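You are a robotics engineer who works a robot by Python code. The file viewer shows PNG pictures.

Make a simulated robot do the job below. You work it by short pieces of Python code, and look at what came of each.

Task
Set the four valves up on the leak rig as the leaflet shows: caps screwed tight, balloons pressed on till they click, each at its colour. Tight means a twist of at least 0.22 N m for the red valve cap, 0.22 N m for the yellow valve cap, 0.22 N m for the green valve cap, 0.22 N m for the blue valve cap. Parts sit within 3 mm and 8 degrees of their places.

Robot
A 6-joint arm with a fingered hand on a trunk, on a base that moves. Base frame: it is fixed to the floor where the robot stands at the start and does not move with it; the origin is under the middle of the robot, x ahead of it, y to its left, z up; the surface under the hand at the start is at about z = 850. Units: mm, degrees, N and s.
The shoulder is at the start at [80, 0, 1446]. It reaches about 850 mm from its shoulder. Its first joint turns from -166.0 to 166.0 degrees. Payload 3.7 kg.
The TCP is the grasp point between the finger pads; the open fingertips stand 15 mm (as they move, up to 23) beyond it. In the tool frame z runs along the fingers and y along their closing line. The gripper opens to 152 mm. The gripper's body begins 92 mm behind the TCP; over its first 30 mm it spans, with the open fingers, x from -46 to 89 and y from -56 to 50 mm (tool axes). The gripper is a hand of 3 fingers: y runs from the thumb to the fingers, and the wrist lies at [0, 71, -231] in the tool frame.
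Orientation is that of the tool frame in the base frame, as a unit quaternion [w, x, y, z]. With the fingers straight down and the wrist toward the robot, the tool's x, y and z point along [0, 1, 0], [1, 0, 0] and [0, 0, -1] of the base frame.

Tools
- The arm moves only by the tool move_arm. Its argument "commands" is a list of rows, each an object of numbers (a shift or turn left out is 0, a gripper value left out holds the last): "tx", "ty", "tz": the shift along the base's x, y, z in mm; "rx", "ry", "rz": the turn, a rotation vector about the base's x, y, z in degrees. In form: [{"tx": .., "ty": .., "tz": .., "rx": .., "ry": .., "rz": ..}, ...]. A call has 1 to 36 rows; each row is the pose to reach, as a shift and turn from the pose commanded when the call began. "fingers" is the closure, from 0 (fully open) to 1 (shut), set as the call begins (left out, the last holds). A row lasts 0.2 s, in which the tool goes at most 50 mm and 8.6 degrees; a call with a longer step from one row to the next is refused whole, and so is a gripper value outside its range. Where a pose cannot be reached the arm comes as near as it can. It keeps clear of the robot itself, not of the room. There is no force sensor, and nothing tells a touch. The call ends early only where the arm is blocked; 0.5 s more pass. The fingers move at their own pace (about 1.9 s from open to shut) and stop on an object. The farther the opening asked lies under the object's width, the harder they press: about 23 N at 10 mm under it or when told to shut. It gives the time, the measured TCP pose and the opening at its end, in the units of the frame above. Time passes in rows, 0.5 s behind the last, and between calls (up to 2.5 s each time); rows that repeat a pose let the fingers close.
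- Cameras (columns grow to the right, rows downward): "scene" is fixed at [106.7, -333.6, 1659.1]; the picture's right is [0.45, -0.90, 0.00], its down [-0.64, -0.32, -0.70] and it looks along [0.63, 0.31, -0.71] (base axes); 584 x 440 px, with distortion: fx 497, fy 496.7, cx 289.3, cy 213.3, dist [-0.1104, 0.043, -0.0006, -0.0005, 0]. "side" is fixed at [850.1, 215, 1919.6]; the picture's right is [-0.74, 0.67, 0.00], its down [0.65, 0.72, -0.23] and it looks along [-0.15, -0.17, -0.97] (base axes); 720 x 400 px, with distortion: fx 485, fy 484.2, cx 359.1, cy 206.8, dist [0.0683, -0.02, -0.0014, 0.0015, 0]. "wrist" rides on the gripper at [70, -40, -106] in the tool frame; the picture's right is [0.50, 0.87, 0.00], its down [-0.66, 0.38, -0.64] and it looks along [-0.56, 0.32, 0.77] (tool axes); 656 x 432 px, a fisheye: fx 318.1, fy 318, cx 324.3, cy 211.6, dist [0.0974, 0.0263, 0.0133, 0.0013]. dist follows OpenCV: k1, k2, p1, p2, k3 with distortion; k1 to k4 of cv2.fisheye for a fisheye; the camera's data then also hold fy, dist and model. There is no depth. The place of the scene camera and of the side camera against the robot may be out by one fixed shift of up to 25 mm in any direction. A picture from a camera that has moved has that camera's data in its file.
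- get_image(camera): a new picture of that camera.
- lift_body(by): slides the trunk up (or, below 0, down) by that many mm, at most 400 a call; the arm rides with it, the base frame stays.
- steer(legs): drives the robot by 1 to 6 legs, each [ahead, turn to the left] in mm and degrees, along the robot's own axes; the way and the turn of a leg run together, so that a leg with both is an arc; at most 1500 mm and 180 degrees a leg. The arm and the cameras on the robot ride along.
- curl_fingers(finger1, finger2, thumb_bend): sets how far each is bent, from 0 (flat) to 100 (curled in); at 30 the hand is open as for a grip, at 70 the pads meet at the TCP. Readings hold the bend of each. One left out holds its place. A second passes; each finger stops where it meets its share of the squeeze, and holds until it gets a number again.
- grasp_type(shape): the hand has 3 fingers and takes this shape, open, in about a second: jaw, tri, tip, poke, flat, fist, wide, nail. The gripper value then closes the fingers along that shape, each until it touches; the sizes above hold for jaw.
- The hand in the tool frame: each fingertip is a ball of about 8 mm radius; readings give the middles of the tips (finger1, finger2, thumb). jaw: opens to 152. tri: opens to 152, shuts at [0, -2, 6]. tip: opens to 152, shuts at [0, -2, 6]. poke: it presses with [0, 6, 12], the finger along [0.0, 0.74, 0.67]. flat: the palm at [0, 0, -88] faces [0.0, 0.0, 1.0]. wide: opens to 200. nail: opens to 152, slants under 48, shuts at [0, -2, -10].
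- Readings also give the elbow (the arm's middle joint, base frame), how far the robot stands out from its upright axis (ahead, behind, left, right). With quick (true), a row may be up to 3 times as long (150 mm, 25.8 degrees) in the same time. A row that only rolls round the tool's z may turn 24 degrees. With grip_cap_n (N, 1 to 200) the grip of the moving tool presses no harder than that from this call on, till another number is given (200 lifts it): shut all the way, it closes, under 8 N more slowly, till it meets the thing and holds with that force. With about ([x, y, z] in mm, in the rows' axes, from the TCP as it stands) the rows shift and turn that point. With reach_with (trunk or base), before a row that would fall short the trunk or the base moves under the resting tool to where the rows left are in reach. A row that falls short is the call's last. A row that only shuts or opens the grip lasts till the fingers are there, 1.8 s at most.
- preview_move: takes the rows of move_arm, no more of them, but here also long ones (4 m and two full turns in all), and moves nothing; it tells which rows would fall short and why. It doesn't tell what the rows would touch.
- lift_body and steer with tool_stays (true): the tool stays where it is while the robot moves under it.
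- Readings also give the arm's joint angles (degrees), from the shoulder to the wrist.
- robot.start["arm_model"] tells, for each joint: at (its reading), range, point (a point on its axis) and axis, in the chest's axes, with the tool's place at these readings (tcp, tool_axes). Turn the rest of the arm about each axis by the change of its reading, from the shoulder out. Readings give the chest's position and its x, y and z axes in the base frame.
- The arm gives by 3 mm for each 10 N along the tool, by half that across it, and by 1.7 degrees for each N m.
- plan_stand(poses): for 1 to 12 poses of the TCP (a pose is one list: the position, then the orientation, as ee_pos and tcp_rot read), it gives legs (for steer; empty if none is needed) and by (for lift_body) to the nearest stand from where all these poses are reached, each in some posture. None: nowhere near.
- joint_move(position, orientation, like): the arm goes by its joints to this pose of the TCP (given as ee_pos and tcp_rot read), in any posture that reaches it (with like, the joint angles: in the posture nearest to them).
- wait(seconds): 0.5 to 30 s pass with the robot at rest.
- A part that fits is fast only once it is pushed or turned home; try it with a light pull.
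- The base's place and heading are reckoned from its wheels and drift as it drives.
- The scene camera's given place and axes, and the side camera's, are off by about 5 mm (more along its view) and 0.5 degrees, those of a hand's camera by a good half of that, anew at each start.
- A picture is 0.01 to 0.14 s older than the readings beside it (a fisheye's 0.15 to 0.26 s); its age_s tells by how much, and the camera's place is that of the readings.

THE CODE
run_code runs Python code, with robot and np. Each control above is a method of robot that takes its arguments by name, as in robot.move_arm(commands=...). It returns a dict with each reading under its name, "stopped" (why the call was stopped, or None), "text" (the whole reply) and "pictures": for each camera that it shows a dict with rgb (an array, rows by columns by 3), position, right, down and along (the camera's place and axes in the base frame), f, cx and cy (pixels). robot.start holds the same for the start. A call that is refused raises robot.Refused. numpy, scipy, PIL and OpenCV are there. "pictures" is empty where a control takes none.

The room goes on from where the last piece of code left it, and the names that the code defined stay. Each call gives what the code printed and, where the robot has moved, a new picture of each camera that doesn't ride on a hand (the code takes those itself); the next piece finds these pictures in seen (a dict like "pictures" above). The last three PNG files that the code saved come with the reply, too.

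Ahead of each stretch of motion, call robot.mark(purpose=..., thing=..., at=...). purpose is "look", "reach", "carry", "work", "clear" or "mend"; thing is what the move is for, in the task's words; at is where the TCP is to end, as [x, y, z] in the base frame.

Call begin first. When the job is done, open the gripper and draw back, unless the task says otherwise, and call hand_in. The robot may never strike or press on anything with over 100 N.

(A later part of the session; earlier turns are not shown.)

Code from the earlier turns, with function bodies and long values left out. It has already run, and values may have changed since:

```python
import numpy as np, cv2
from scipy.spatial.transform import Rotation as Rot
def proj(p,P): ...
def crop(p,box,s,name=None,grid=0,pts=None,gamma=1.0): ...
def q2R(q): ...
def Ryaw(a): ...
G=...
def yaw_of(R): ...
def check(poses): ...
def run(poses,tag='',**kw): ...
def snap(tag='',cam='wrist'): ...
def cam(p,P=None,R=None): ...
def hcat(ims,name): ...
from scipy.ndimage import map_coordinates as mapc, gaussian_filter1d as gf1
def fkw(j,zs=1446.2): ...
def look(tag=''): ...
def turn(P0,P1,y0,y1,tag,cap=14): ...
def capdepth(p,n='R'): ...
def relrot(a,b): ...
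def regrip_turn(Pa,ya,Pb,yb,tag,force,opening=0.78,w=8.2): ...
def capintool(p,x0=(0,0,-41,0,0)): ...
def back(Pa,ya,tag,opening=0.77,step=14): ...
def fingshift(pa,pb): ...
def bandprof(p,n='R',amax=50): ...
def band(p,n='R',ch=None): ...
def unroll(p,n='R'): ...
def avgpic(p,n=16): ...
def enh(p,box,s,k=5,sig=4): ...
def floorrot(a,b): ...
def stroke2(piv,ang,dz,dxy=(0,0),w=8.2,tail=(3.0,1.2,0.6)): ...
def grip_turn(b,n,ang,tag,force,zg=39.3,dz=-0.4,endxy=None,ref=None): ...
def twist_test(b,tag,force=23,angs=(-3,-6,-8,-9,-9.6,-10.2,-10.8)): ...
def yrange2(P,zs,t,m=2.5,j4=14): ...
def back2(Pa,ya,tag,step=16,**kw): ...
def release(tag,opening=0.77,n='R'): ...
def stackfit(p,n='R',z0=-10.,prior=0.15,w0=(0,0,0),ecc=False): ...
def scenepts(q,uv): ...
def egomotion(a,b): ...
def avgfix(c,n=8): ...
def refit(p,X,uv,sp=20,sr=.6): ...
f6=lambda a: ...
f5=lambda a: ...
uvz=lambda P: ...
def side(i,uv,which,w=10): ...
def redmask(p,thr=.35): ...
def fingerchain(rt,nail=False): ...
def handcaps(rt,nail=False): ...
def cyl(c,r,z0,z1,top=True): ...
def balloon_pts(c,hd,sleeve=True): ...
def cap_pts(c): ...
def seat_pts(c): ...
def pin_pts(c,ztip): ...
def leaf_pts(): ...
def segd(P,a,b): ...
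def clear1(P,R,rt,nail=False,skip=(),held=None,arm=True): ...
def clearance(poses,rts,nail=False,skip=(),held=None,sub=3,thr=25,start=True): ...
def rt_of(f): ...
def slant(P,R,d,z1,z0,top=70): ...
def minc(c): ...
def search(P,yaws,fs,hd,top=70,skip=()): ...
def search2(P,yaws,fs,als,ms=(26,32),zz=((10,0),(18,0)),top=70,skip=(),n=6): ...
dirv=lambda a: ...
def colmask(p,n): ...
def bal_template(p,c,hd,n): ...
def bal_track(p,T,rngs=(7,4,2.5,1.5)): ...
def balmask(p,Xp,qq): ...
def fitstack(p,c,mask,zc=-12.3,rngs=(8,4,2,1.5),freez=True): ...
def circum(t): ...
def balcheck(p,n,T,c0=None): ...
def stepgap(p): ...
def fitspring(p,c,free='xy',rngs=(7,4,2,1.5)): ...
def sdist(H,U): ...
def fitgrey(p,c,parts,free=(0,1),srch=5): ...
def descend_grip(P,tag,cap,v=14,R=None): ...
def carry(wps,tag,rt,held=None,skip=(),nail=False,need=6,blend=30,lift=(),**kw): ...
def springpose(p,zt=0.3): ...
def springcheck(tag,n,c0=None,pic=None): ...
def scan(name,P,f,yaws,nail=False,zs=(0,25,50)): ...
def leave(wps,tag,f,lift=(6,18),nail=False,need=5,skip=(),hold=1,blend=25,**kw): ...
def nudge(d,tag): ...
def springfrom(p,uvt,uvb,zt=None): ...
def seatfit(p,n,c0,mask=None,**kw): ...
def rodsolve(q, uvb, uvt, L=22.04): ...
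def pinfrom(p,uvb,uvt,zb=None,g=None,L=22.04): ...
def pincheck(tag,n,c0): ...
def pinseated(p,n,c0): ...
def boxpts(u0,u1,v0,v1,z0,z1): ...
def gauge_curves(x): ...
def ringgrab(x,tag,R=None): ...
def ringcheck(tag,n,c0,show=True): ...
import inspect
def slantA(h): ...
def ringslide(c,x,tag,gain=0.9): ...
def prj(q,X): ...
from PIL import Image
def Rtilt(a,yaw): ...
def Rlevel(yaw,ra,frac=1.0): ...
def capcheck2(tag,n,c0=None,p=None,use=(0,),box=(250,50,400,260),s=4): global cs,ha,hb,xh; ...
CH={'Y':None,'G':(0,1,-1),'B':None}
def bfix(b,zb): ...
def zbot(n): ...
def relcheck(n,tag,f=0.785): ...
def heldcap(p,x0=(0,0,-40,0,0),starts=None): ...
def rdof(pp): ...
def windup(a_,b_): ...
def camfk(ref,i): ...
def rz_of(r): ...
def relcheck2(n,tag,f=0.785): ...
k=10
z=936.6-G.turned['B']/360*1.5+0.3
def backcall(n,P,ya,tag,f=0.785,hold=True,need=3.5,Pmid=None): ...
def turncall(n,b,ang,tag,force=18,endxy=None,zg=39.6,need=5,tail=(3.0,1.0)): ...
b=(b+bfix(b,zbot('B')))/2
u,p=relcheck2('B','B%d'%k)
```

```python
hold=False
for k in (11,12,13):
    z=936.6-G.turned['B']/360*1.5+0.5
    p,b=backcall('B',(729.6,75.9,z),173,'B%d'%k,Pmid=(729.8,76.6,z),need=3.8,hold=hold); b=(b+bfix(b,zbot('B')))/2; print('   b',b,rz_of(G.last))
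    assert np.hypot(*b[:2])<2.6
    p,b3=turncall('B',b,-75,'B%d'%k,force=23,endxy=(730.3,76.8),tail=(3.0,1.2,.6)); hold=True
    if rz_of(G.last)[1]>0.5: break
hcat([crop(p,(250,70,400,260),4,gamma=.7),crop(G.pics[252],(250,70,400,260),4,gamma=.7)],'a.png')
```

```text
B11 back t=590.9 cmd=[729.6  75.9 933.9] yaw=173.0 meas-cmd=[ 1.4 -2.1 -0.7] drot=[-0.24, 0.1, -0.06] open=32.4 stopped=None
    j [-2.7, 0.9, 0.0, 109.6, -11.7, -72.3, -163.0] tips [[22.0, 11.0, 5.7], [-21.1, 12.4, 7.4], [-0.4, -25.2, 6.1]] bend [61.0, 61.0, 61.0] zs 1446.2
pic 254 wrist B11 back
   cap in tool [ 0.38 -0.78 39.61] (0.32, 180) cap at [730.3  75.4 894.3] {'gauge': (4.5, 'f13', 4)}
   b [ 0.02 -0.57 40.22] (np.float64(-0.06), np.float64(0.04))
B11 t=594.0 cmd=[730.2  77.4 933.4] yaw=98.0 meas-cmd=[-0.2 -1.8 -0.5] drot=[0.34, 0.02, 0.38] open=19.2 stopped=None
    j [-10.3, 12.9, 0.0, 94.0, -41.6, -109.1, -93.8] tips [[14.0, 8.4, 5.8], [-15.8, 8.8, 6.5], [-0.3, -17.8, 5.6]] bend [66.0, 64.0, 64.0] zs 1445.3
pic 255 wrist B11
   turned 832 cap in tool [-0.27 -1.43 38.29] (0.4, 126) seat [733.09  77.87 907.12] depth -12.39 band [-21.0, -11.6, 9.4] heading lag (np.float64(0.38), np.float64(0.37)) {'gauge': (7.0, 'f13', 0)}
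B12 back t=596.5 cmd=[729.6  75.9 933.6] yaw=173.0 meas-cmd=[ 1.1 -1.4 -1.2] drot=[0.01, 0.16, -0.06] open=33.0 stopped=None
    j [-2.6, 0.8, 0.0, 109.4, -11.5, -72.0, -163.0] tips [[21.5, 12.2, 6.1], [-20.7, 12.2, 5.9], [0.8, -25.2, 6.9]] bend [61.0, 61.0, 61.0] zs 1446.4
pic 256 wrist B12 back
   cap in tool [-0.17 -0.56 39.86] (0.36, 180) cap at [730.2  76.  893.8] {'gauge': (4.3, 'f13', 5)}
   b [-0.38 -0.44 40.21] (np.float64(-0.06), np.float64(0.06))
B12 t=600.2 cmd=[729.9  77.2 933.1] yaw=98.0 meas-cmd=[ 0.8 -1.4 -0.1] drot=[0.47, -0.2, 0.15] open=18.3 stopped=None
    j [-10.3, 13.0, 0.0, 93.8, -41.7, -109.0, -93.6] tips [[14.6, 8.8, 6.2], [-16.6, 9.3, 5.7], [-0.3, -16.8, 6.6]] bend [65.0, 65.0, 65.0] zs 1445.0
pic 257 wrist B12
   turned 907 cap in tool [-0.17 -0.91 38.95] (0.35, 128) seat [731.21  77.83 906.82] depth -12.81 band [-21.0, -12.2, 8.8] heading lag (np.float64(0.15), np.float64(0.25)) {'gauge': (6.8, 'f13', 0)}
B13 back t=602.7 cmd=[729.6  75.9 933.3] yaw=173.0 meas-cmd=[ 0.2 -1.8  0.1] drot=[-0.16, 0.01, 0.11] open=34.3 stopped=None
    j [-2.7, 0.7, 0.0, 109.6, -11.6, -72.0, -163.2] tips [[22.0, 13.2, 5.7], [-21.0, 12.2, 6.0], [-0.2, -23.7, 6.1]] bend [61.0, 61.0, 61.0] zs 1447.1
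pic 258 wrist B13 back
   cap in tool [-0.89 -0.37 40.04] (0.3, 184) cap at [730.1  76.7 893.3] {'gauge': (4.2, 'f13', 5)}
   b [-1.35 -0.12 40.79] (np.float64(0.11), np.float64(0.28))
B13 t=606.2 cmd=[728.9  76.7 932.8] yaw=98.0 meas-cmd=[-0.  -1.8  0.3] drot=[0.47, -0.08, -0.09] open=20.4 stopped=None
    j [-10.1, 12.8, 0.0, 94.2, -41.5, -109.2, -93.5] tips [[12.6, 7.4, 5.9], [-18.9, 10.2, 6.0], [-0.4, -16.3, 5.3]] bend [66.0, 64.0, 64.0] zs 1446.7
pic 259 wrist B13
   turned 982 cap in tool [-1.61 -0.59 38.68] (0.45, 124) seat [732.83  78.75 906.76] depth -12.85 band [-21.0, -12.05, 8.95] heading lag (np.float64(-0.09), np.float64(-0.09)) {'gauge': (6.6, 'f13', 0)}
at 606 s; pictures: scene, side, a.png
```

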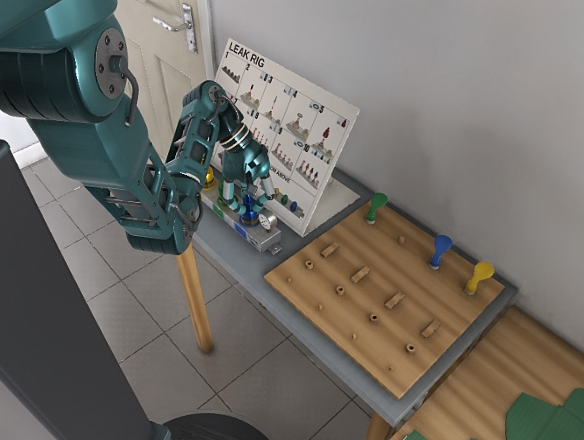

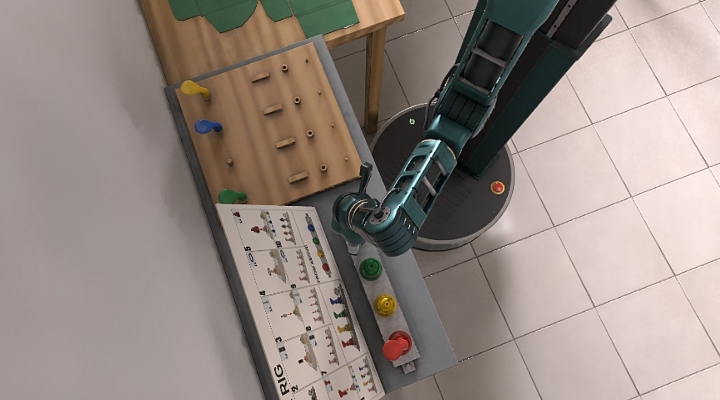

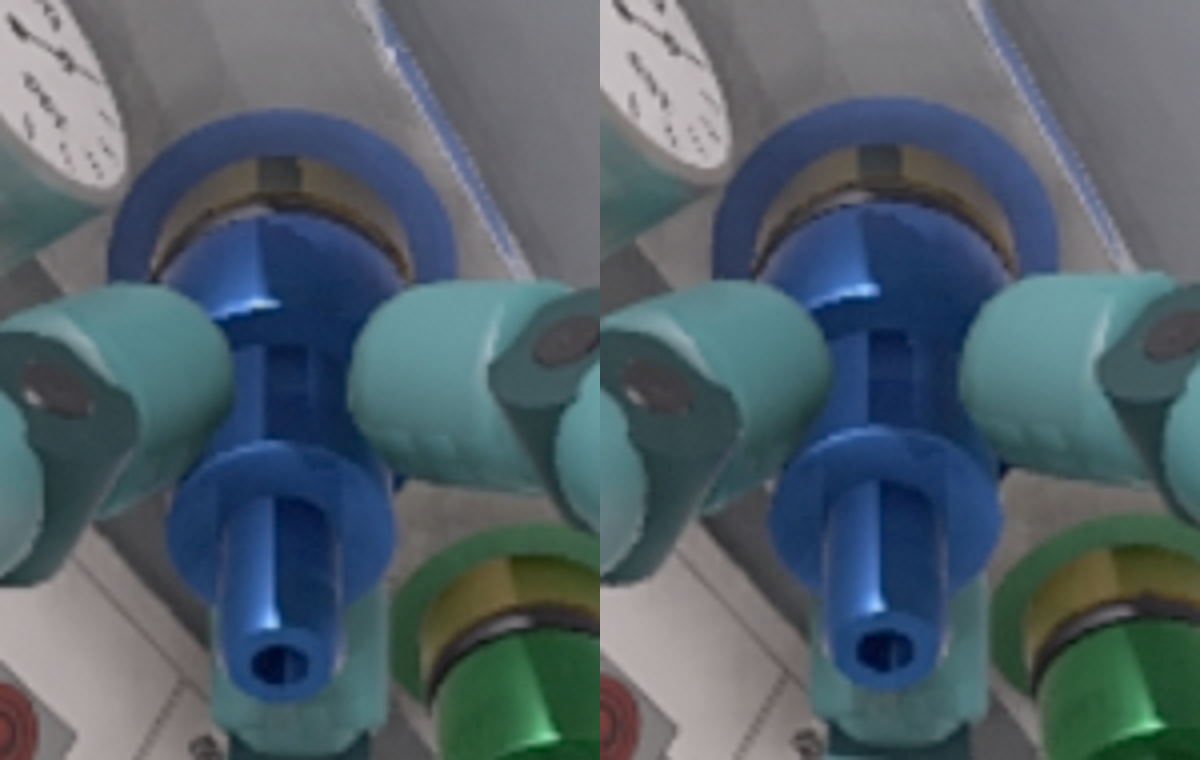

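```python
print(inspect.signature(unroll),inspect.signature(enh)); 
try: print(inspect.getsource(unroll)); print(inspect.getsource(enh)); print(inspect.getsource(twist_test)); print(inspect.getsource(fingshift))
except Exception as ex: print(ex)
ids=[226,230,232,234,236,238,240,242,244,246,250,254,256,258,249,253]
W=Image.new('RGB',(4*400,4*280))
from PIL import ImageDraw
for k_,i in enumerate(ids):
    a=G.pics[i]['rgb'][105:175,272:372].astype(float); g=a.sum(2); g=cv2.resize(g,None,fx=4,fy=4,interpolation=cv2.INTER_CUBIC)
    h=(g-cv2.GaussianBlur(g,(0,0),10))/(cv2.GaussianBlur(g,(0,0),10)+20); im=Image.fromarray(np.clip(128+h*900,0,255).astype(np.uint8)).convert('RGB'); ImageDraw.Draw(im).text((3,3),'%d %s'%(i,G.pics[i]['tag']),fill=(255,255,0))
    W.paste(im,((k_%4)*400,(k_//4)*280))
W.save('a.png')
```

```text
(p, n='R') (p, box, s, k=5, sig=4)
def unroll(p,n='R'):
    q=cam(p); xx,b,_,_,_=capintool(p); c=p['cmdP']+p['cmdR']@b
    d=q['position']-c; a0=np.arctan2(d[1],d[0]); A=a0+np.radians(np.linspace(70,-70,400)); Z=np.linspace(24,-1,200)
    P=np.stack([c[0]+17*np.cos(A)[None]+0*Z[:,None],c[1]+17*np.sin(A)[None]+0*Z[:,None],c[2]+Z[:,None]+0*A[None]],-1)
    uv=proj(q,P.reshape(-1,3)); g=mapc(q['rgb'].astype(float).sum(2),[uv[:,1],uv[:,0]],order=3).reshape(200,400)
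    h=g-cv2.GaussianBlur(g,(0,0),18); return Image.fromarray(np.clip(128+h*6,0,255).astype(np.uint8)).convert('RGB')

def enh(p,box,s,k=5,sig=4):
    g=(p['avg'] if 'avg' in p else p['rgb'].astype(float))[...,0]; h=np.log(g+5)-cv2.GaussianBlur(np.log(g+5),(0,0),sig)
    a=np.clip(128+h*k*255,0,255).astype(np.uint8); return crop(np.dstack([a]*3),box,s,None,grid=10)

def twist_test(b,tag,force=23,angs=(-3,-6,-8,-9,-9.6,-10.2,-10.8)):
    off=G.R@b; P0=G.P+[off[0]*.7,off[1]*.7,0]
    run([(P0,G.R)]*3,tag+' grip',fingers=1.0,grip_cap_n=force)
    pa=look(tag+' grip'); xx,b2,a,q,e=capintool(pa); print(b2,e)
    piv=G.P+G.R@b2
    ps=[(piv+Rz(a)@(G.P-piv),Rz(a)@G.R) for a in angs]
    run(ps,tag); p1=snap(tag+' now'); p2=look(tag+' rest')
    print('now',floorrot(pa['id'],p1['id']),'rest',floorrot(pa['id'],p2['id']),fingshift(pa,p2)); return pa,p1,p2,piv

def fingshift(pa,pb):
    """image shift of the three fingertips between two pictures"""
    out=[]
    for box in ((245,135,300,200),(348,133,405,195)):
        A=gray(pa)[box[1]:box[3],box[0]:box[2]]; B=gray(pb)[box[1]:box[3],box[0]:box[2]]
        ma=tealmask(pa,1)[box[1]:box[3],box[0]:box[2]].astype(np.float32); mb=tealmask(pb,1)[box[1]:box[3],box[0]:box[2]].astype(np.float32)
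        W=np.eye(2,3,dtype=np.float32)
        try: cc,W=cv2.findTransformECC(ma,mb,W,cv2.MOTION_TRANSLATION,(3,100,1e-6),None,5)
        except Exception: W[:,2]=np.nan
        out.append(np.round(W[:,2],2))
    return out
at 606 s; pictures: a.png
```

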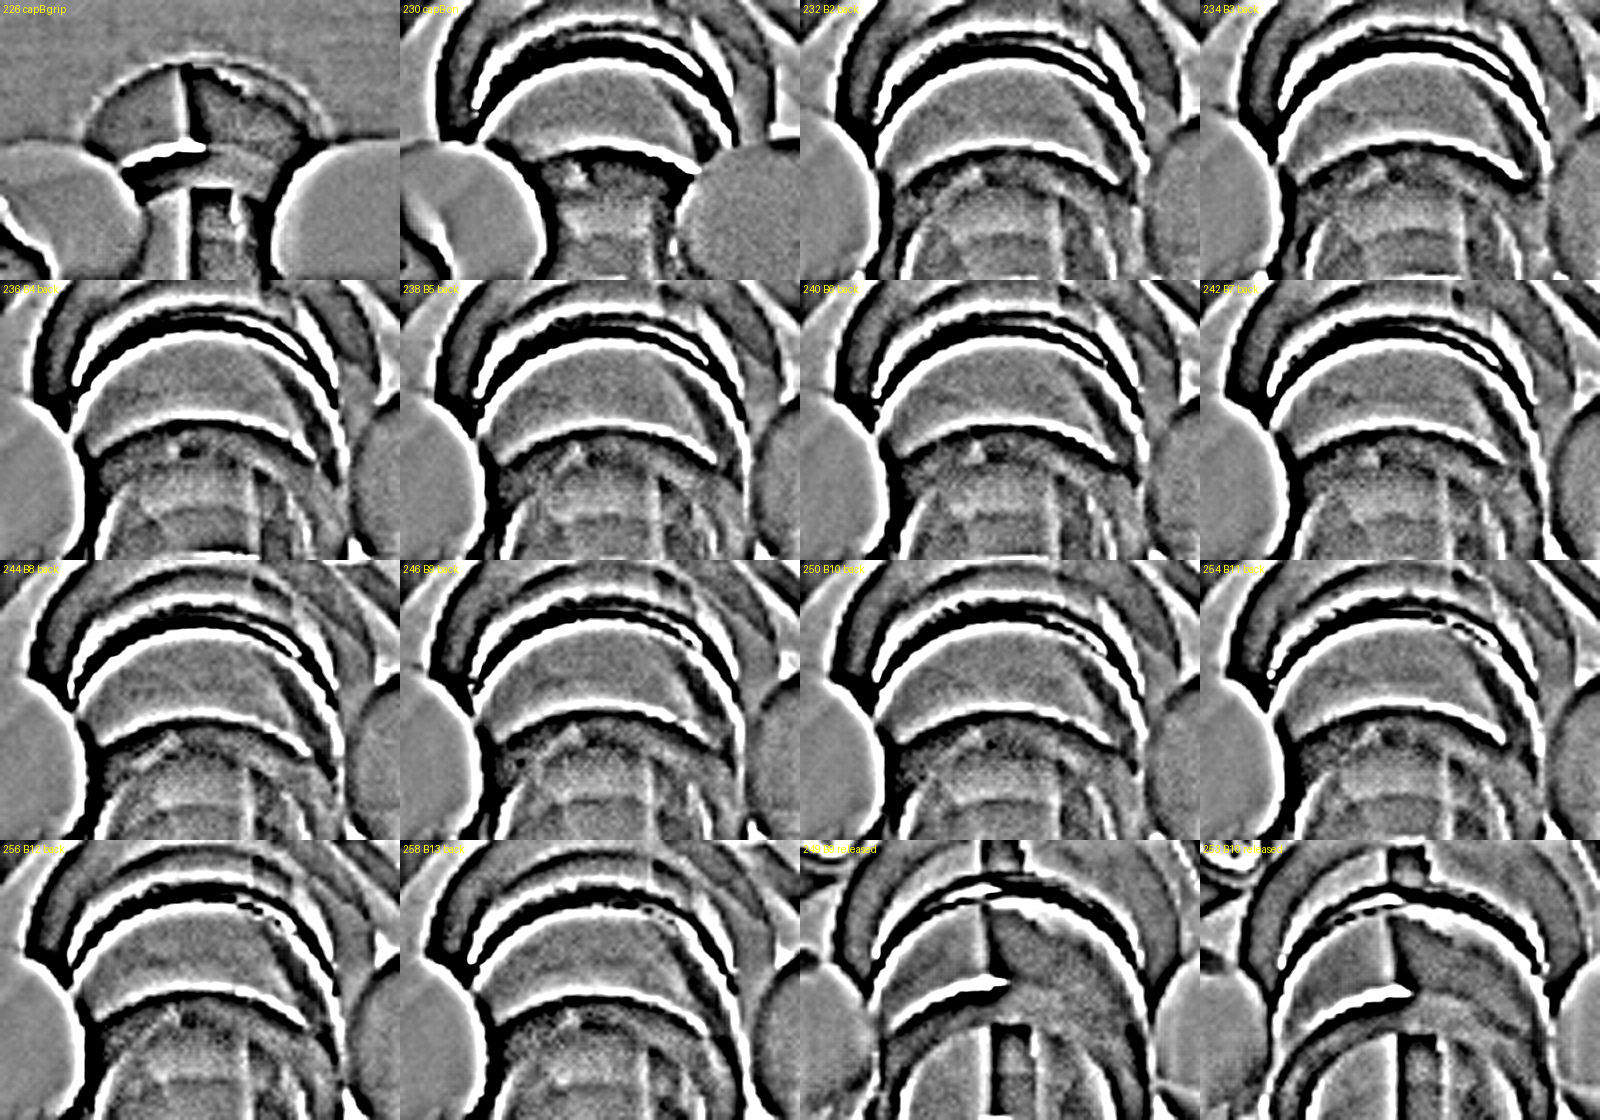

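```python
def gapfine(p,n,show=False):
    """cap depth from the near-side edges only: disc rim, flange foot, cap foot, cap shoulder"""
    q=cam(p,p['cmdP'],p['cmdR']); sf=stackfit(p,n,z0=-11)[0]; c=sf[:3]; rd,zd,rf,zf,rb,rh=G.ss
    d=q['position']-c; a0=np.arctan2(d[1],d[0]); A=a0+np.radians(np.linspace(-32,32,41)); img=p['rgb'].astype(float); out=[]
    for r,z in ((rd,zd),(rf,zd),(17,sf[3]),(17,sf[3]+23),(12.2,sf[3]+42.2)):
        P=c+np.c_[r*np.cos(A),r*np.sin(A),0*A+z]; s=np.arange(-3,3.01,.1)
        uv=proj(q,(P[:,None]+s[None,:,None]*np.array([0,0,1.])).reshape(-1,3))
        I=np.stack([mapc(img[...,k],[uv[:,1],uv[:,0]],order=3) for k in range(3)],-1).reshape(len(A),len(s),3).mean(0)
        g=np.linalg.norm(np.gradient(I-I.mean(1,keepdims=True)*(0.8 if len(out)<3 else 0),axis=0),axis=1); w=np.exp(-s**2/(2*1.5**2)); i=np.argmax(g*w); lo,hi=max(i-7,0),min(i+8,len(s)); gg=(g[lo:hi]-g[lo:hi].min())**2
        out.append((s[lo:hi]*gg).sum()/gg.sum())
    o=np.array(out); return round(sf[3],2),round(sf[3]+o[2:4].mean()-o[:2].mean(),2),np.round(o,2)
tt=[73,149,225,301,377,453,529,605,681,757,832,907]
for t_,i in zip(tt,[232,234,236,238,240,242,244,246,250,254,256,258]): print(t_,i,gapfine(G.pics[i],'B'))
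print()
for t_,i in zip([73,149,225,301,377,453,529,605,681,681,757,757,757,832,907,982],[231,233,235,237,239,241,243,245,247,249,251,252,253,255,257,259]): print(t_,i,gapfine(G.pics[i],'B'))
```

```text
73 232 (np.float64(-9.82), np.float64(-9.99), array([-1.51, -1.72, -1.6 , -1.98, -0.47]))
149 234 (np.float64(-10.18), np.float64(-10.22), array([-1.94, -1.95, -1.61, -2.36, -0.89]))
225 236 (np.float64(-10.3), np.float64(-10.28), array([-1.71, -1.81, -1.42, -2.07, -0.71]))
301 238 (np.float64(-10.55), np.float64(-10.57), array([-1.5 , -1.5 , -1.44, -1.59, -0.4 ]))
377 240 (np.float64(-10.74), np.float64(-10.97), array([-1.51, -1.4 , -1.63, -1.74, -0.39]))
453 242 (np.float64(-11.02), np.float64(-11.13), array([-1.61, -1.61, -1.53, -1.91, -0.55]))
529 244 (np.float64(-11.21), np.float64(-11.47), array([-1.6 , -1.52, -1.63, -2.01, -0.54]))
605 246 (np.float64(-11.51), np.float64(-11.6), array([-1.69, -1.54, -1.51, -1.9 , -0.56]))
681 250 (np.float64(-11.8), np.float64(-12.06), array([-1.51, -1.39, -1.88, -1.53, -0.11]))
757 254 (np.float64(-12.21), np.float64(-12.36), array([-1.7 , -1.64, -1.6 , -2.04, -0.71]))
832 256 (np.float64(-12.37), np.float64(-12.49), array([-1.6 , -1.53, -1.51, -1.87, -0.5 ]))
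907 258 (np.float64(-12.65), np.float64(-13.0), array([-1.81, -1.52, -1.83, -2.2 , -0.79]))

73 231 (np.float64(-9.4), np.float64(-9.17), array([-2.31, -1.91, -2.11, -1.65, -0.51]))
149 233 (np.float64(-9.78), np.float64(-11.16), array([ 1.  , -2.11, -1.92, -1.96, -0.78]))
225 235 (np.float64(-9.94), np.float64(-11.6), array([ 0.93, -2.12, -2.13, -2.37, -0.99]))
301 237 (np.float64(-10.35), np.float64(-10.48), array([-2.  , -1.69, -1.9 , -2.06, -0.51]))
377 239 (np.float64(-10.43), np.float64(-10.31), array([-1.38, -1.17, -1.54, -0.76, -1.17]))
453 241 (np.float64(-10.71), np.float64(-10.9), array([-1.69, -1.37, -1.78, -1.66, -0.08]))
529 243 (np.float64(-11.14), np.float64(-11.0), array([-2.  , -1.69, -1.9 , -1.51, -0.39]))
605 245 (np.float64(-11.49), np.float64(-13.04), array([ 0.91, -2.01, -2.22, -1.99, -0.83]))
681 247 (np.float64(-11.66), np.float64(-13.7), array([ 1.17, -1.71, -2.04, -2.59, -0.97]))
681 249 (np.float64(-12.08), np.float64(-13.83), array([-0.53,  1.68,  0.43, -2.77, -1.7 ]))
757 251 (np.float64(-12.24), np.float64(-12.2), array([-1.7 , -1.48, -1.68, -1.42, -0.14]))
757 252 (np.float64(-12.16), np.float64(-13.88), array([ 0.8 , -2.01, -2.21, -2.43, -0.96]))
757 253 (np.float64(-12.1), np.float64(-13.72), array([ 0.21, -2.51, -2.73, -2.8 , -1.5 ]))
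832 255 (np.float64(-12.39), np.float64(-13.24), array([-0.85,  1.56, -0.64, -0.35, -2.51]))
907 257 (np.float64(-12.81), np.float64(-14.83), array([ 1.04, -1.82, -2.33, -2.49, -1.07]))
982 259 (np.float64(-12.85), np.float64(-13.27), array([-0.99,  0.78, -0.77, -0.27, -2.74]))
at 606 s; pictures: none, as the robot has not moved
```

```python
ims=[crop(G.pics[i],b_,7,gamma=.8) for i,b_ in ((205,(195,210,315,360)),(219,(195,210,315,360)))]
hcat(ims,'a.png')
ims=[crop(G.pics[i],(0,0,328,432),3,gamma=.8) for i in (232,172)]
hcat(ims,'b.png')
```

```text
at 606 s; pictures: a.png, b.png
```

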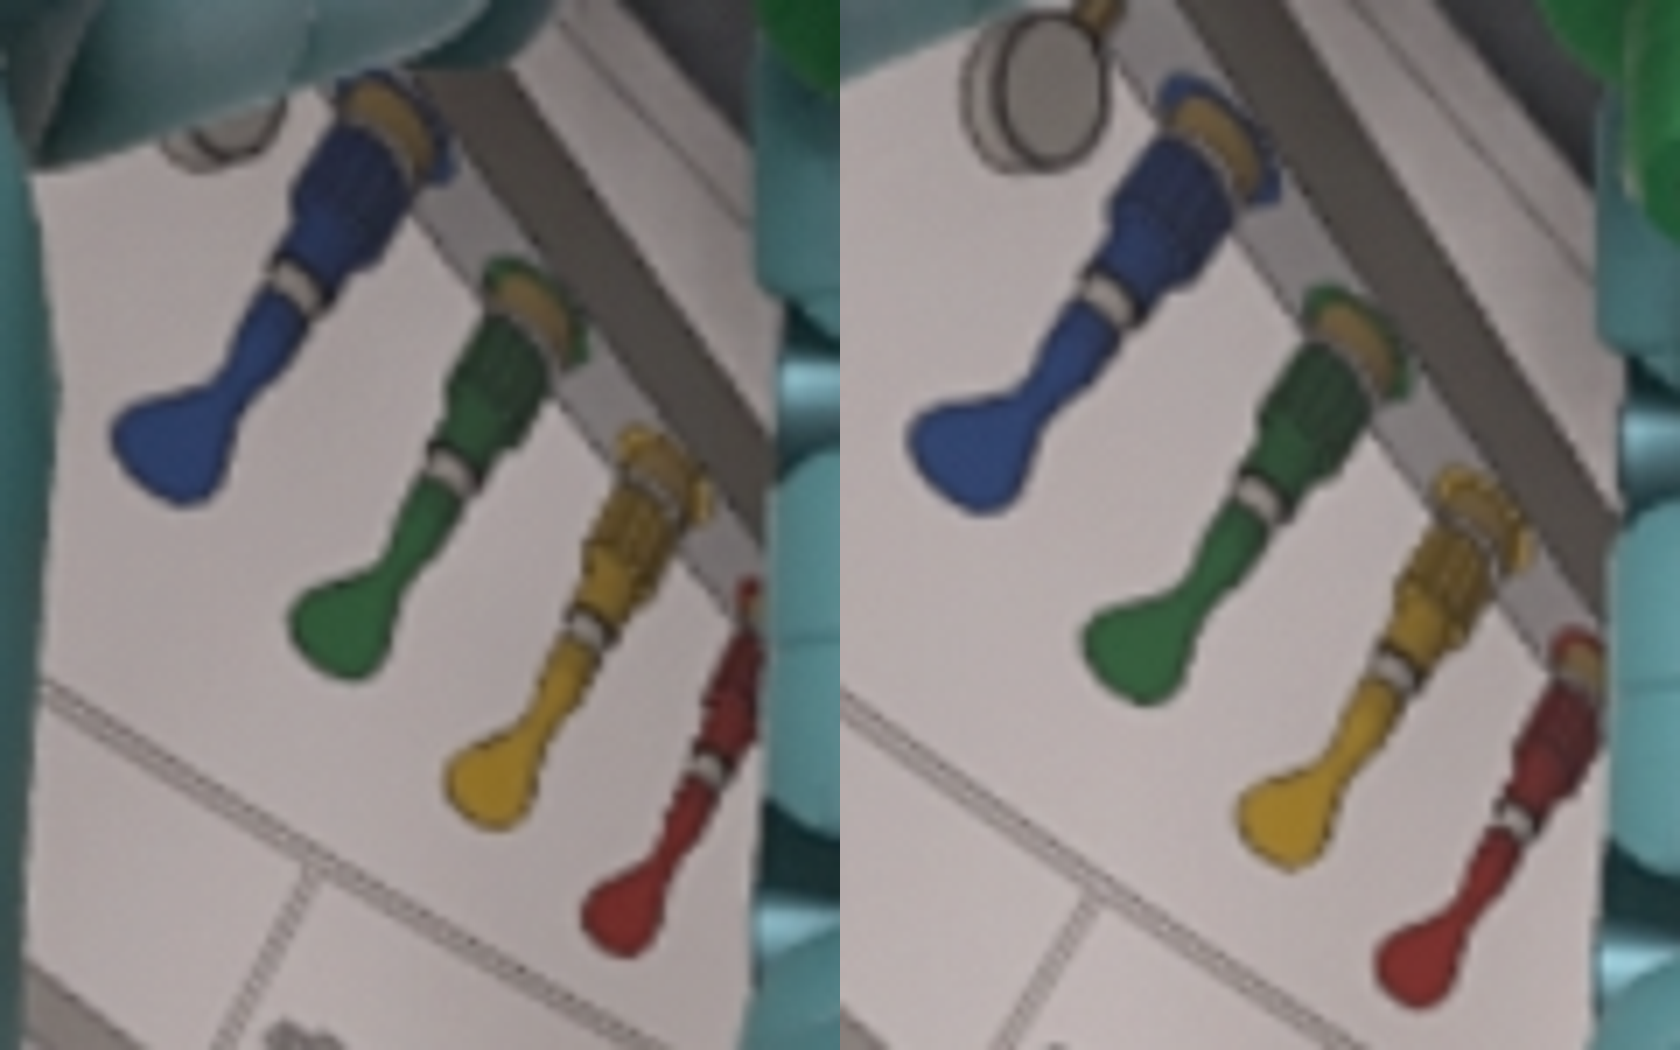

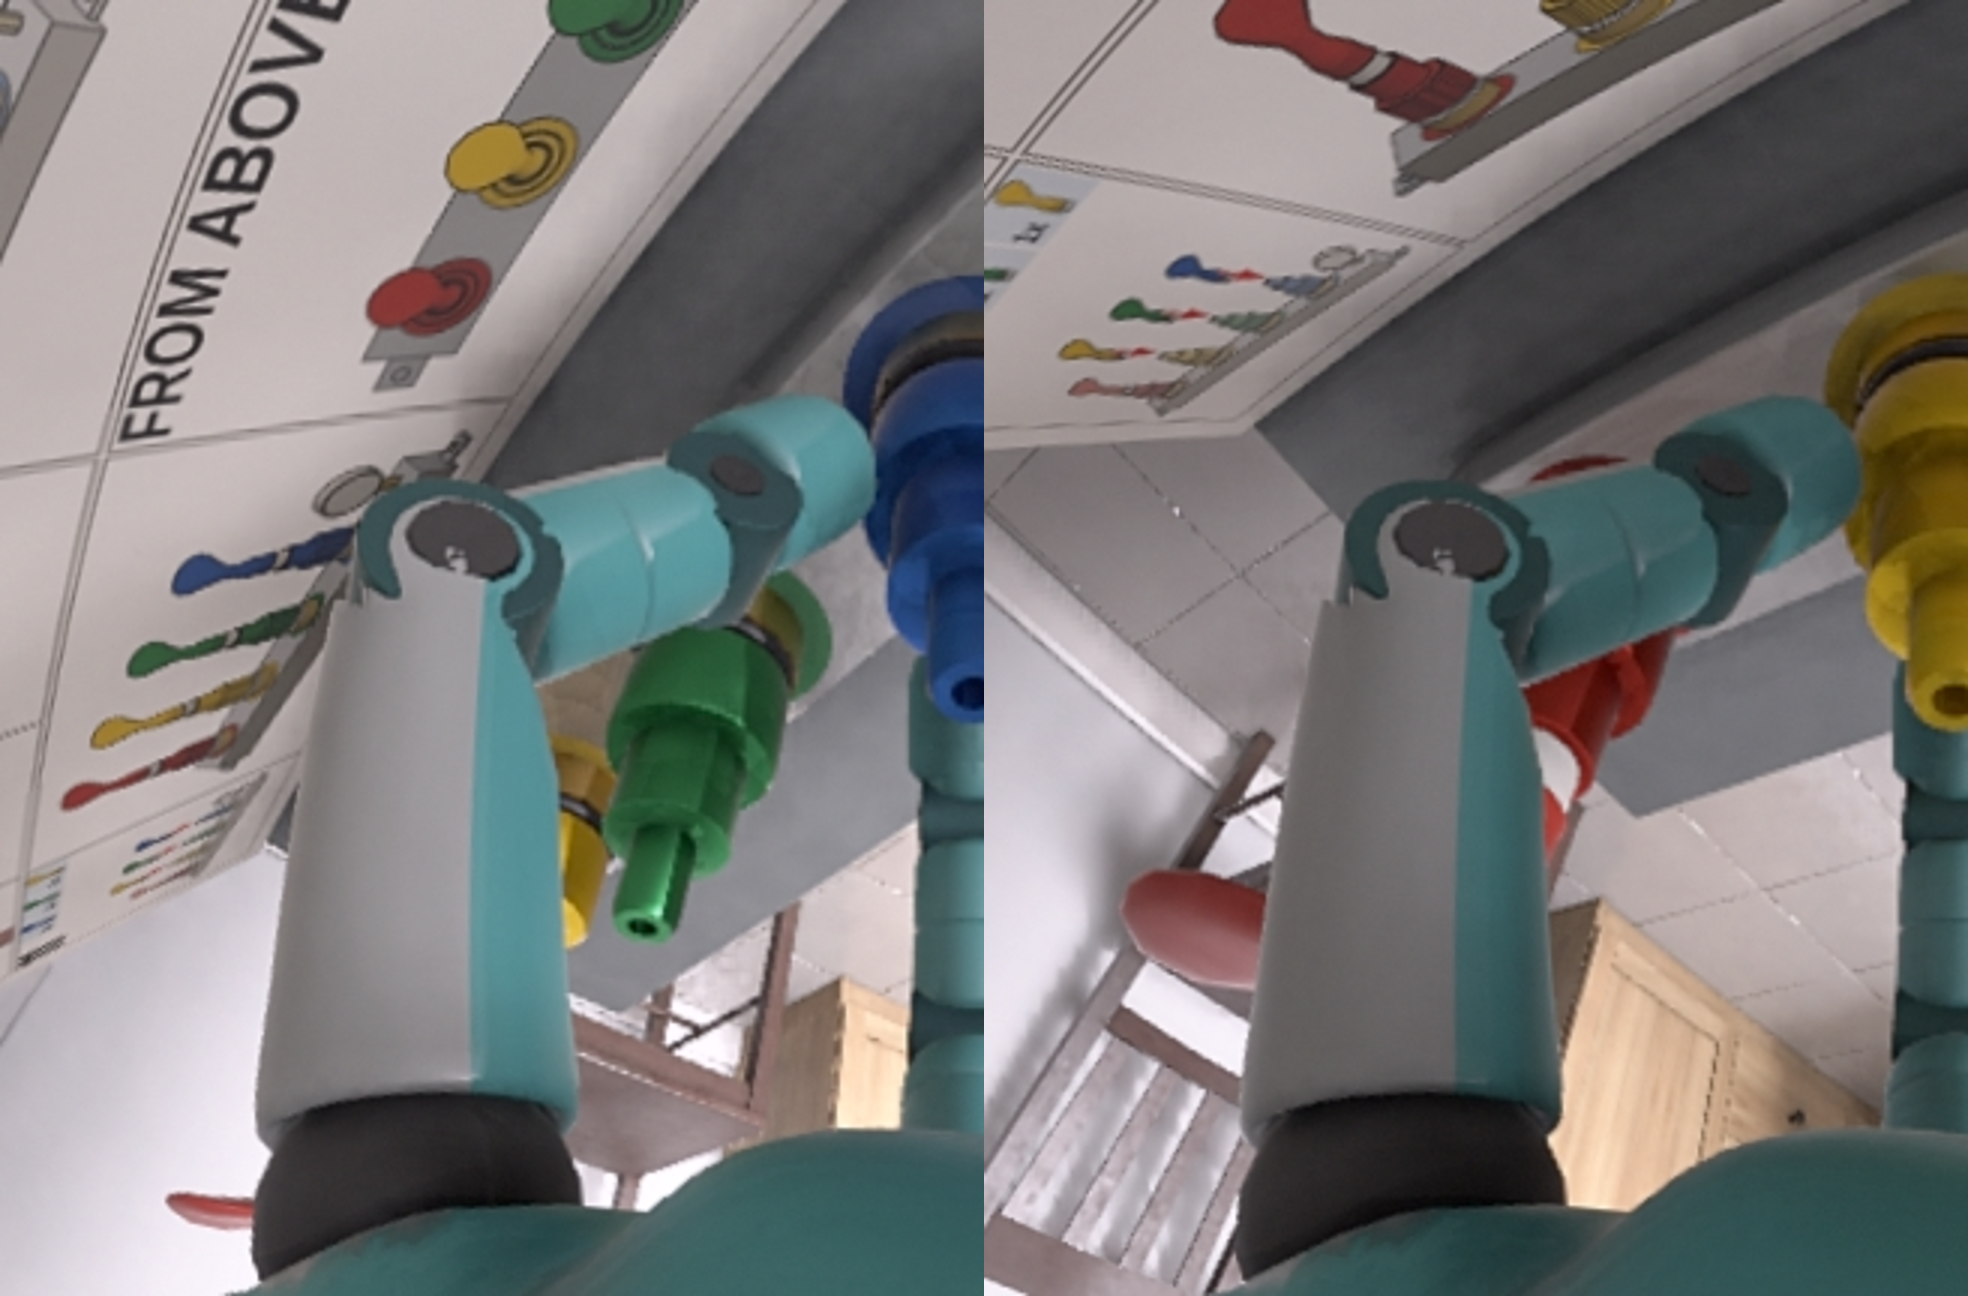

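```python
L=np.array(G.obs['leaf']); Lc=L.mean(0); vt=np.linalg.svd(L-Lc,full_matrices=False)[2]; ex_=-vt[0]*np.sign(vt[0][1]); ey_=vt[1]*np.sign(-vt[1][2]); nrm=np.cross(ex_,ey_)
def leafimg(i,x0,x1,y0,y1,s):
    p=G.pics[i]; q=cam(p); X,Y=np.meshgrid(np.arange(x0,x1,1/s),np.arange(y0,y1,1/s)); P=Lc+X[...,None]*ex_+Y[...,None]*ey_
    uv=proj(q,P.reshape(-1,3)).reshape(*X.shape,2).astype(np.float32); return cv2.remap(p['rgb'],uv[...,0],uv[...,1],cv2.INTER_CUBIC)
ims=[Image.fromarray(leafimg(i,-140,100,30,150,3)) for i in (219,171,198,201)]
W=Image.new('RGB',(1440,720))
for k_,im in enumerate(ims): W.paste(im,((k_%2)*720,(k_//2)*360))
W.save('a.png')
```

```text
at 606 s; pictures: a.png
```

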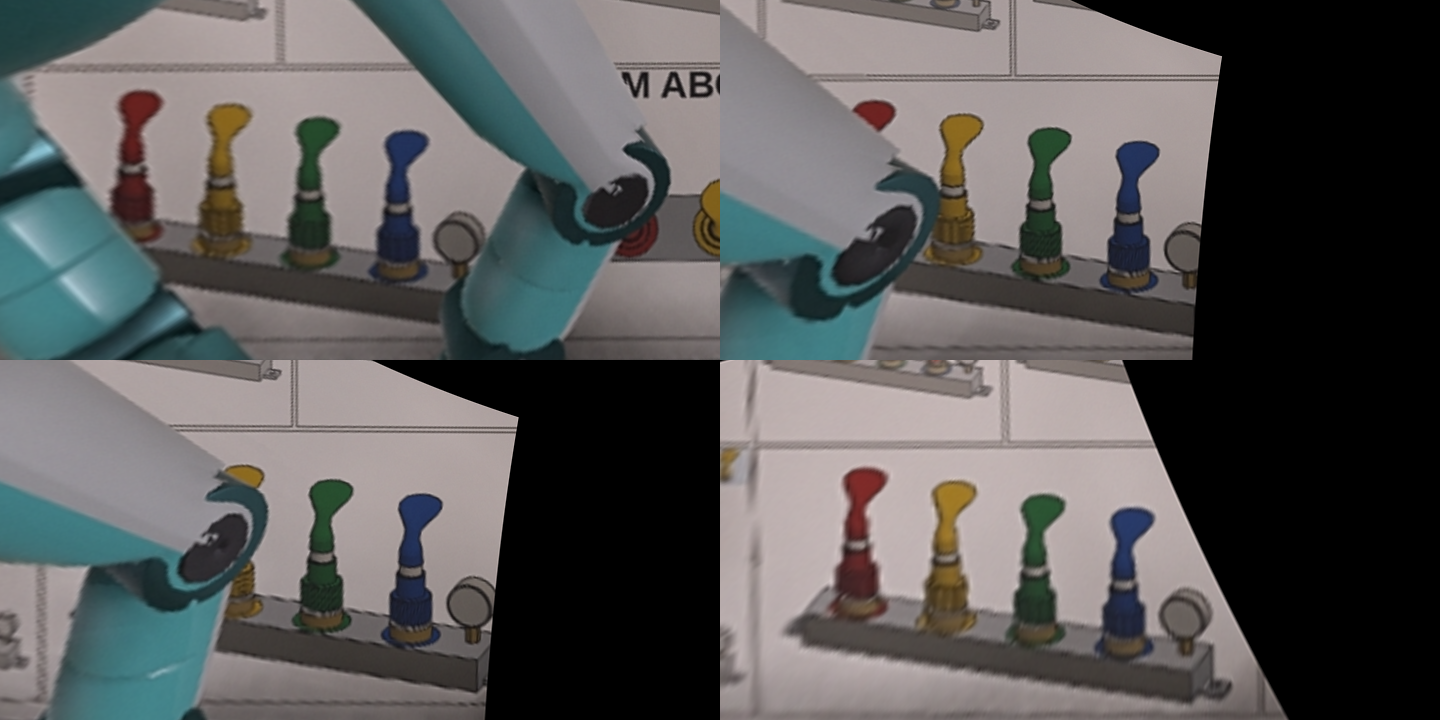

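```python
ims=[]
for i,x0,y0 in ((219,-22,92),(171,-18,96),(198,-18,93),(176,-18,95)):
    a=leafimg(i,x0,x0+28,y0,y0+36,14).astype(float); a=(np.clip(a/a.max(),0,1)**.65*255).astype(np.uint8); im=Image.fromarray(a); dr=ImageDraw.Draw(im)
    for y in range(0,504,28): dr.line([(0,y),(8,y)],fill=(255,255,0)); dr.text((10,y-5),str(y),fill=(255,255,0))
    ims.append(im)
hcat(ims,'a.png')
```

```text
at 606 s; pictures: a.png
```

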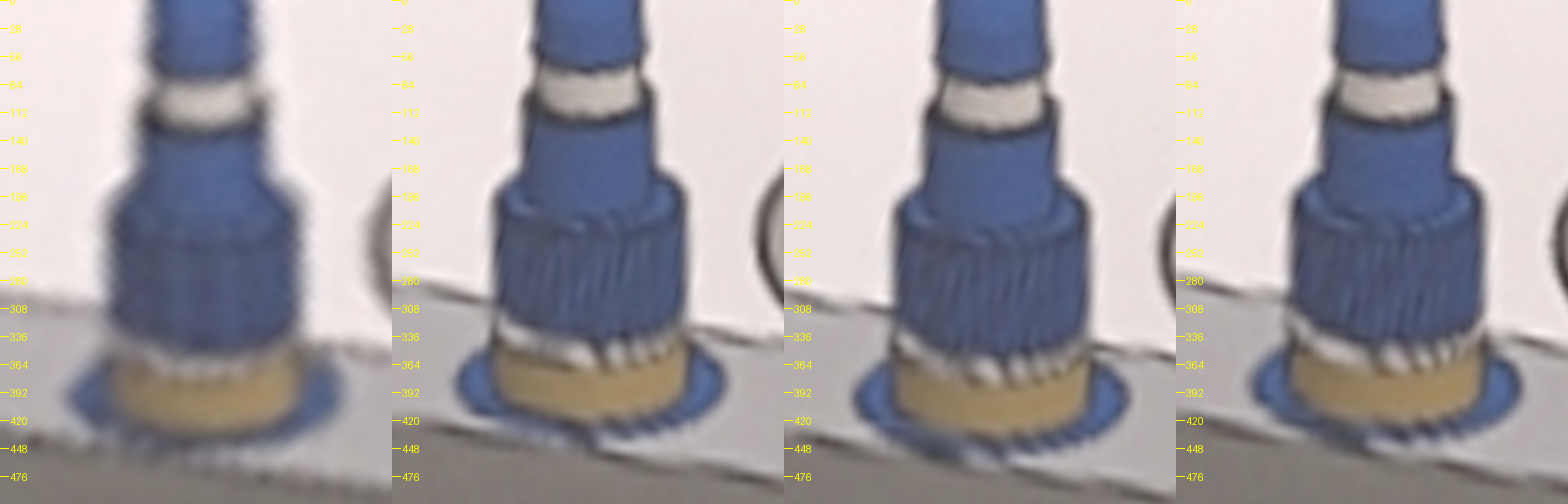

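```python
for i in (251,252,255,257,259): camfk(253,i)
def viewrect(i,n,s=9,half=26,z0=-34,z1=58):
    """the picture re-projected onto the upright plane through the valve's axis that faces the camera"""
    p=G.pics[i]; q=cam(p); c=np.array(G.seat[n],float); d=q['position']-c; a=np.arctan2(d[1],d[0]); e=np.array([-np.sin(a),np.cos(a),0]); el=np.degrees(np.arctan2(d[2]+13,np.hypot(*d[:2])))
    X,Z=np.meshgrid(np.arange(-half,half,1/s),np.arange(z1,z0,-1/s)); P=c+X[...,None]*e+Z[...,None]*np.array([0,0,1.])
    uv=proj(q,P.reshape(-1,3)).reshape(*X.shape,2).astype(np.float32); im=Image.fromarray((255*(cv2.remap(p['rgb'],uv[...,0],uv[...,1],cv2.INTER_CUBIC)/255.)**.7).astype(np.uint8)); dr=ImageDraw.Draw(im)
    for z in range(z0+4,z1,5): dr.line([(0,(z1-z)*s),(8,(z1-z)*s)],fill=(0,255,255)); dr.text((10,(z1-z)*s-5),str(z),fill=(0,255,255))
    dr.text((60,3),'%d %s el %.0f d %.0f'%(i,n,el,np.linalg.norm(d)),fill=(255,255,0)); return im
hcat([viewrect(219,'Y',z0=-54,z1=30),viewrect(253,'G',z0=-54,z1=30),viewrect(253,'Y',z0=-54,z1=30)],'a.png')
```

```text
251 B10            t 587.6 age 0.236 cam z 1.36 (floor 1.35 n272) fk z 0.08  cam-fk 1.28 | xy [-0.26  0.07] fit 0.19
252 B10 held       t 588.1 age 0.212 cam z -0.04 (floor 0.01 n285) fk z -0.19  cam-fk 0.15 | xy [-0.05  0.13] fit 0.1
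255 B11            t 594.0 age 0.23 cam z 1.52 (floor 1.52 n242) fk z 0.25  cam-fk 1.27 | xy [-0.04 -0.29] fit 0.16
257 B12            t 600.2 age 0.224 cam z 1.21 (floor 1.20 n264) fk z 0.13  cam-fk 1.08 | xy [0.11 0.35] fit 0.16
259 B13            t 606.2 age 0.218 cam z 0.04 (floor 0.11 n261) fk z -0.21  cam-fk 0.25 | xy [0.08 0.06] fit 0.1
at 606 s; pictures: a.png
```

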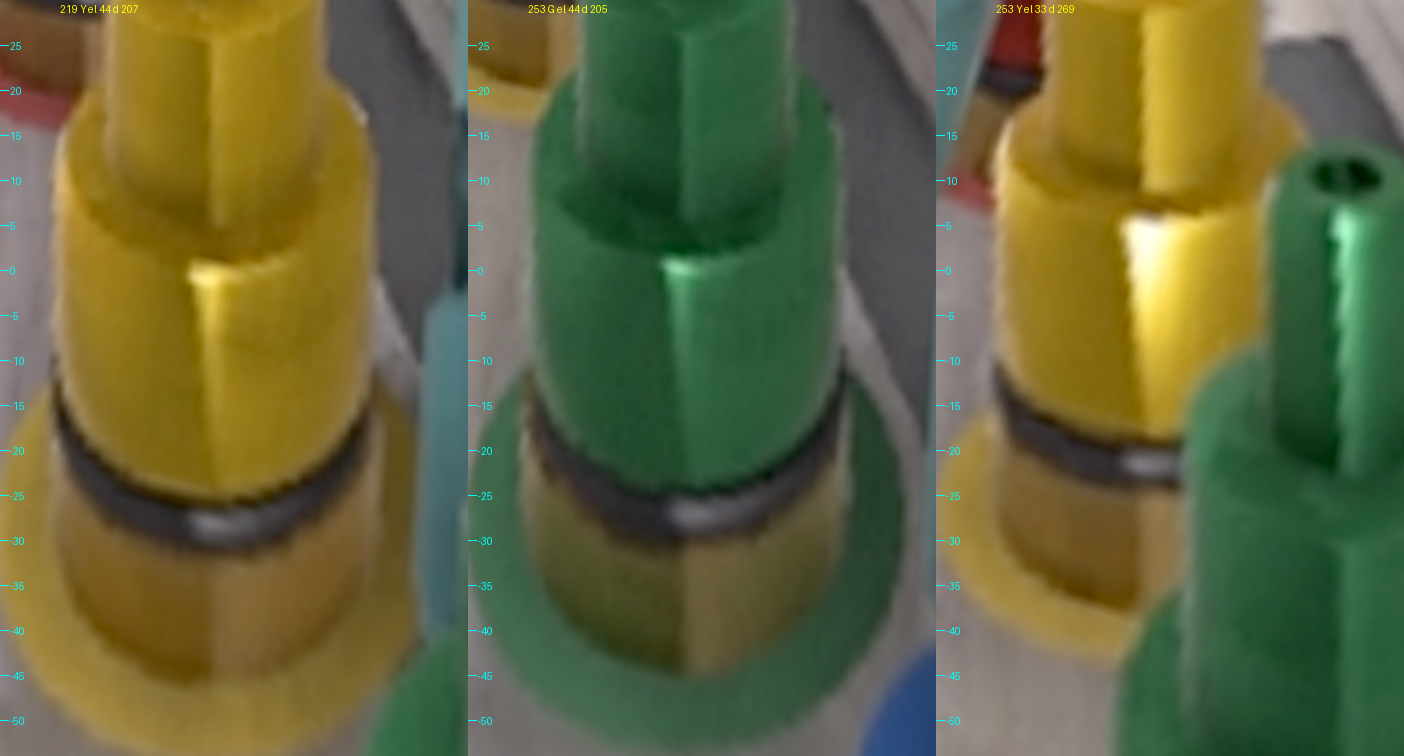

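```python
def stackleaf(ids,x0,x1,y0,y1,s,ref=None):
    acc=None; wsum=None; R_=None
    for i in ids:
        im=leafimg(i,x0,x1,y0,y1,s); g=cv2.cvtColor(im,cv2.COLOR_RGB2GRAY).astype(np.float32)
        if R_ is None: R_=g; acc=im.astype(float); n=1; continue
        W=np.eye(3,dtype=np.float32)
        try:
            sh,_=cv2.phaseCorrelate(R_,g); W[0,2],W[1,2]=sh
            cc,W=cv2.findTransformECC(R_,g,W,cv2.MOTION_HOMOGRAPHY,(3,80,1e-6),None,7)
        except Exception as ex: continue
        if cc<.9: continue
        acc+=cv2.warpPerspective(im,W,(g.shape[1],g.shape[0]),flags=cv2.INTER_CUBIC+cv2.WARP_INVERSE_MAP,borderMode=cv2.BORDER_REPLICATE); n+=1
    print('stacked',n); return acc/n
A=stackleaf([198,171,174,176,178,180,182,184,186,188,190,192,194,196],-46,26,66,146,14)
A=A+0.9*(A-cv2.GaussianBlur(A,(0,0),5)); a=(np.clip(A/np.percentile(A,99.5),0,1)**.7*255).astype(np.uint8); im=Image.fromarray(a); dr=ImageDraw.Draw(im)
for y in range(0,a.shape[0],50): dr.line([(0,y),(10,y)],fill=(255,0,0)); dr.text((12,y-5),str(y),fill=(255,0,0))
for x in range(0,a.shape[1],50): dr.line([(x,0),(x,10)],fill=(255,0,0)); dr.text((x-8,12),str(x),fill=(255,0,0))
im.save('a.png'); G.leafA=A
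```

```text
stacked 14
at 606 s; pictures: a.png
```

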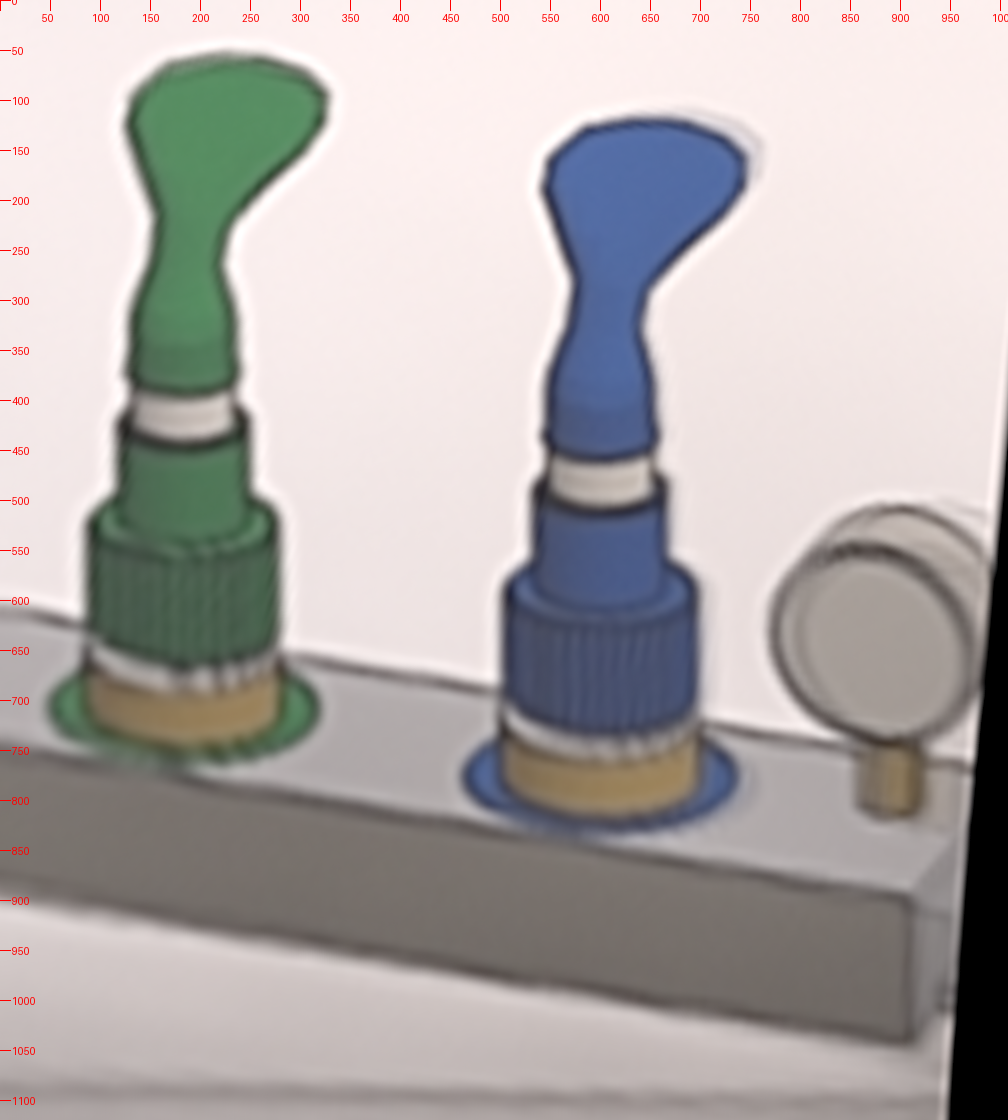

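```python
hold=True
for k in (14,15):
    z=933.2
    p,b=backcall('B',(730.0,76.2,z),172,'B%d'%k,Pmid=(730.3,76.8,z),need=3.8,hold=hold); print('   depth before',G.turned['B'],gapfine(p,'B')[:2]); b=(b+bfix(b,891.5))/2; print('   b',b,rz_of(G.last))
    assert np.hypot(*b[:2])<2.6
    p,b3=turncall('B',b,-74,'B%d'%k,force=23,endxy=(731.0,77.0),tail=(3.0,1.2,.6)); camfk(253,p['id'])
    if rz_of(G.last)[1]>0.5: break
hcat([crop(p,(250,70,400,260),4,gamma=.7),crop(G.pics[252],(250,70,400,260),4,gamma=.7)],'a.png')
```

```text
B14 back t=608.7 cmd=[730.   76.2 933.2] yaw=172.0 meas-cmd=[ 2.5 -2.4  0.7] drot=[-0.25, -0.06, -0.03] open=32.8 stopped=None
    j [-3.2, 1.1, 0.0, 109.3, -12.7, -72.3, -161.7] tips [[21.1, 11.7, 7.0], [-22.3, 13.2, 5.8], [-1.2, -23.8, 5.3]] bend [61.0, 61.0, 61.0] zs 1446.3
pic 260 wrist B14 back
   cap in tool [ 1.25  1.41 40.55] (0.31, 174) cap at [728.4  75.2 892.7] {'gauge': (4.6, 'f13', 5)}
   depth before 982 (np.float64(-13.02), np.float64(-13.2))
   b [ 0.87  1.64 41.2 ] (np.float64(-0.03), np.float64(0.19))
B14 t=611.9 cmd=[732.1  75.5 932.7] yaw=98.0 meas-cmd=[-0.8 -1.9  0. ] drot=[0.56, 0.27, -0.09] open=18.4 stopped=None
    j [-9.9, 13.3, 0.0, 93.4, -41.4, -109.0, -93.7] tips [[15.9, 9.3, 5.9], [-15.8, 8.5, 5.6], [0.3, -15.7, 5.9]] bend [64.0, 64.0, 65.0] zs 1446.6
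pic 261 wrist B14
   turned 1056 cap in tool [ 0.81  0.62 39.56] (0.36, 124) seat [732.3   76.95 906.12] depth -13.11 band [-21.0, -12.75, 8.25] heading lag (np.float64(-0.09), np.float64(0.02)) {'gauge': (7.0, 'f13', 0)}
261 B14            t 611.9 age 0.229 cam z 0.87 (floor 0.87 n263) fk z -0.11  cam-fk 0.98 | xy [-0.36 -0.06] fit 0.12
B15 back t=614.4 cmd=[730.   76.2 933.2] yaw=172.0 meas-cmd=[ 1.3 -1.8 -2.1] drot=[0.01, 0.16, 0.3] open=33.0 stopped=None
    j [-2.8, 1.0, 0.0, 109.1, -12.3, -72.2, -162.0] tips [[22.1, 11.8, 6.2], [-21.3, 12.1, 6.0], [-0.1, -26.0, 5.7]] bend [61.0, 61.0, 62.0] zs 1446.8
pic 262 wrist B15 back
   cap in tool [ 0.29  0.94 40.4 ] (0.31, 173) cap at [729.   76.  892.8] {'gauge': (4.6, 'f13', 5)}
   depth before 1056 (np.float64(-13.23), np.float64(-13.43))
   b [ 0.46  0.85 40.12] (np.float64(0.3), np.float64(0.18))
B15 t=617.6 cmd=[731.6  76.2 932.7] yaw=98.0 meas-cmd=[ 0.1 -1.6 -1.4] drot=[0.44, 0.26, 0.02] open=19.0 stopped=None
    j [-10.0, 13.2, 0.0, 93.5, -41.6, -108.9, -93.7] tips [[14.6, 9.0, 6.3], [-16.0, 8.8, 5.9], [-0.6, -16.2, 5.0]] bend [65.0, 64.0, 65.0] zs 1446.3
pic 263 wrist B15
   turned 1130 cap in tool [ 0.76  0.87 39.65] (0.32, 123) seat [731.45  78.37 906.41] depth -13.34 band [-20.95, -12.8, 8.15] heading lag (np.float64(0.02), np.float64(0.12)) {'gauge': (7.0, 'f13', 0)}
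263 B15            t 617.6 age 0.207 cam z 0.56 (floor 0.58 n262) fk z 0.00  cam-fk 0.56 | xy [0.05 0.21] fit 0.15
at 618 s; pictures: scene, side, a.png
```

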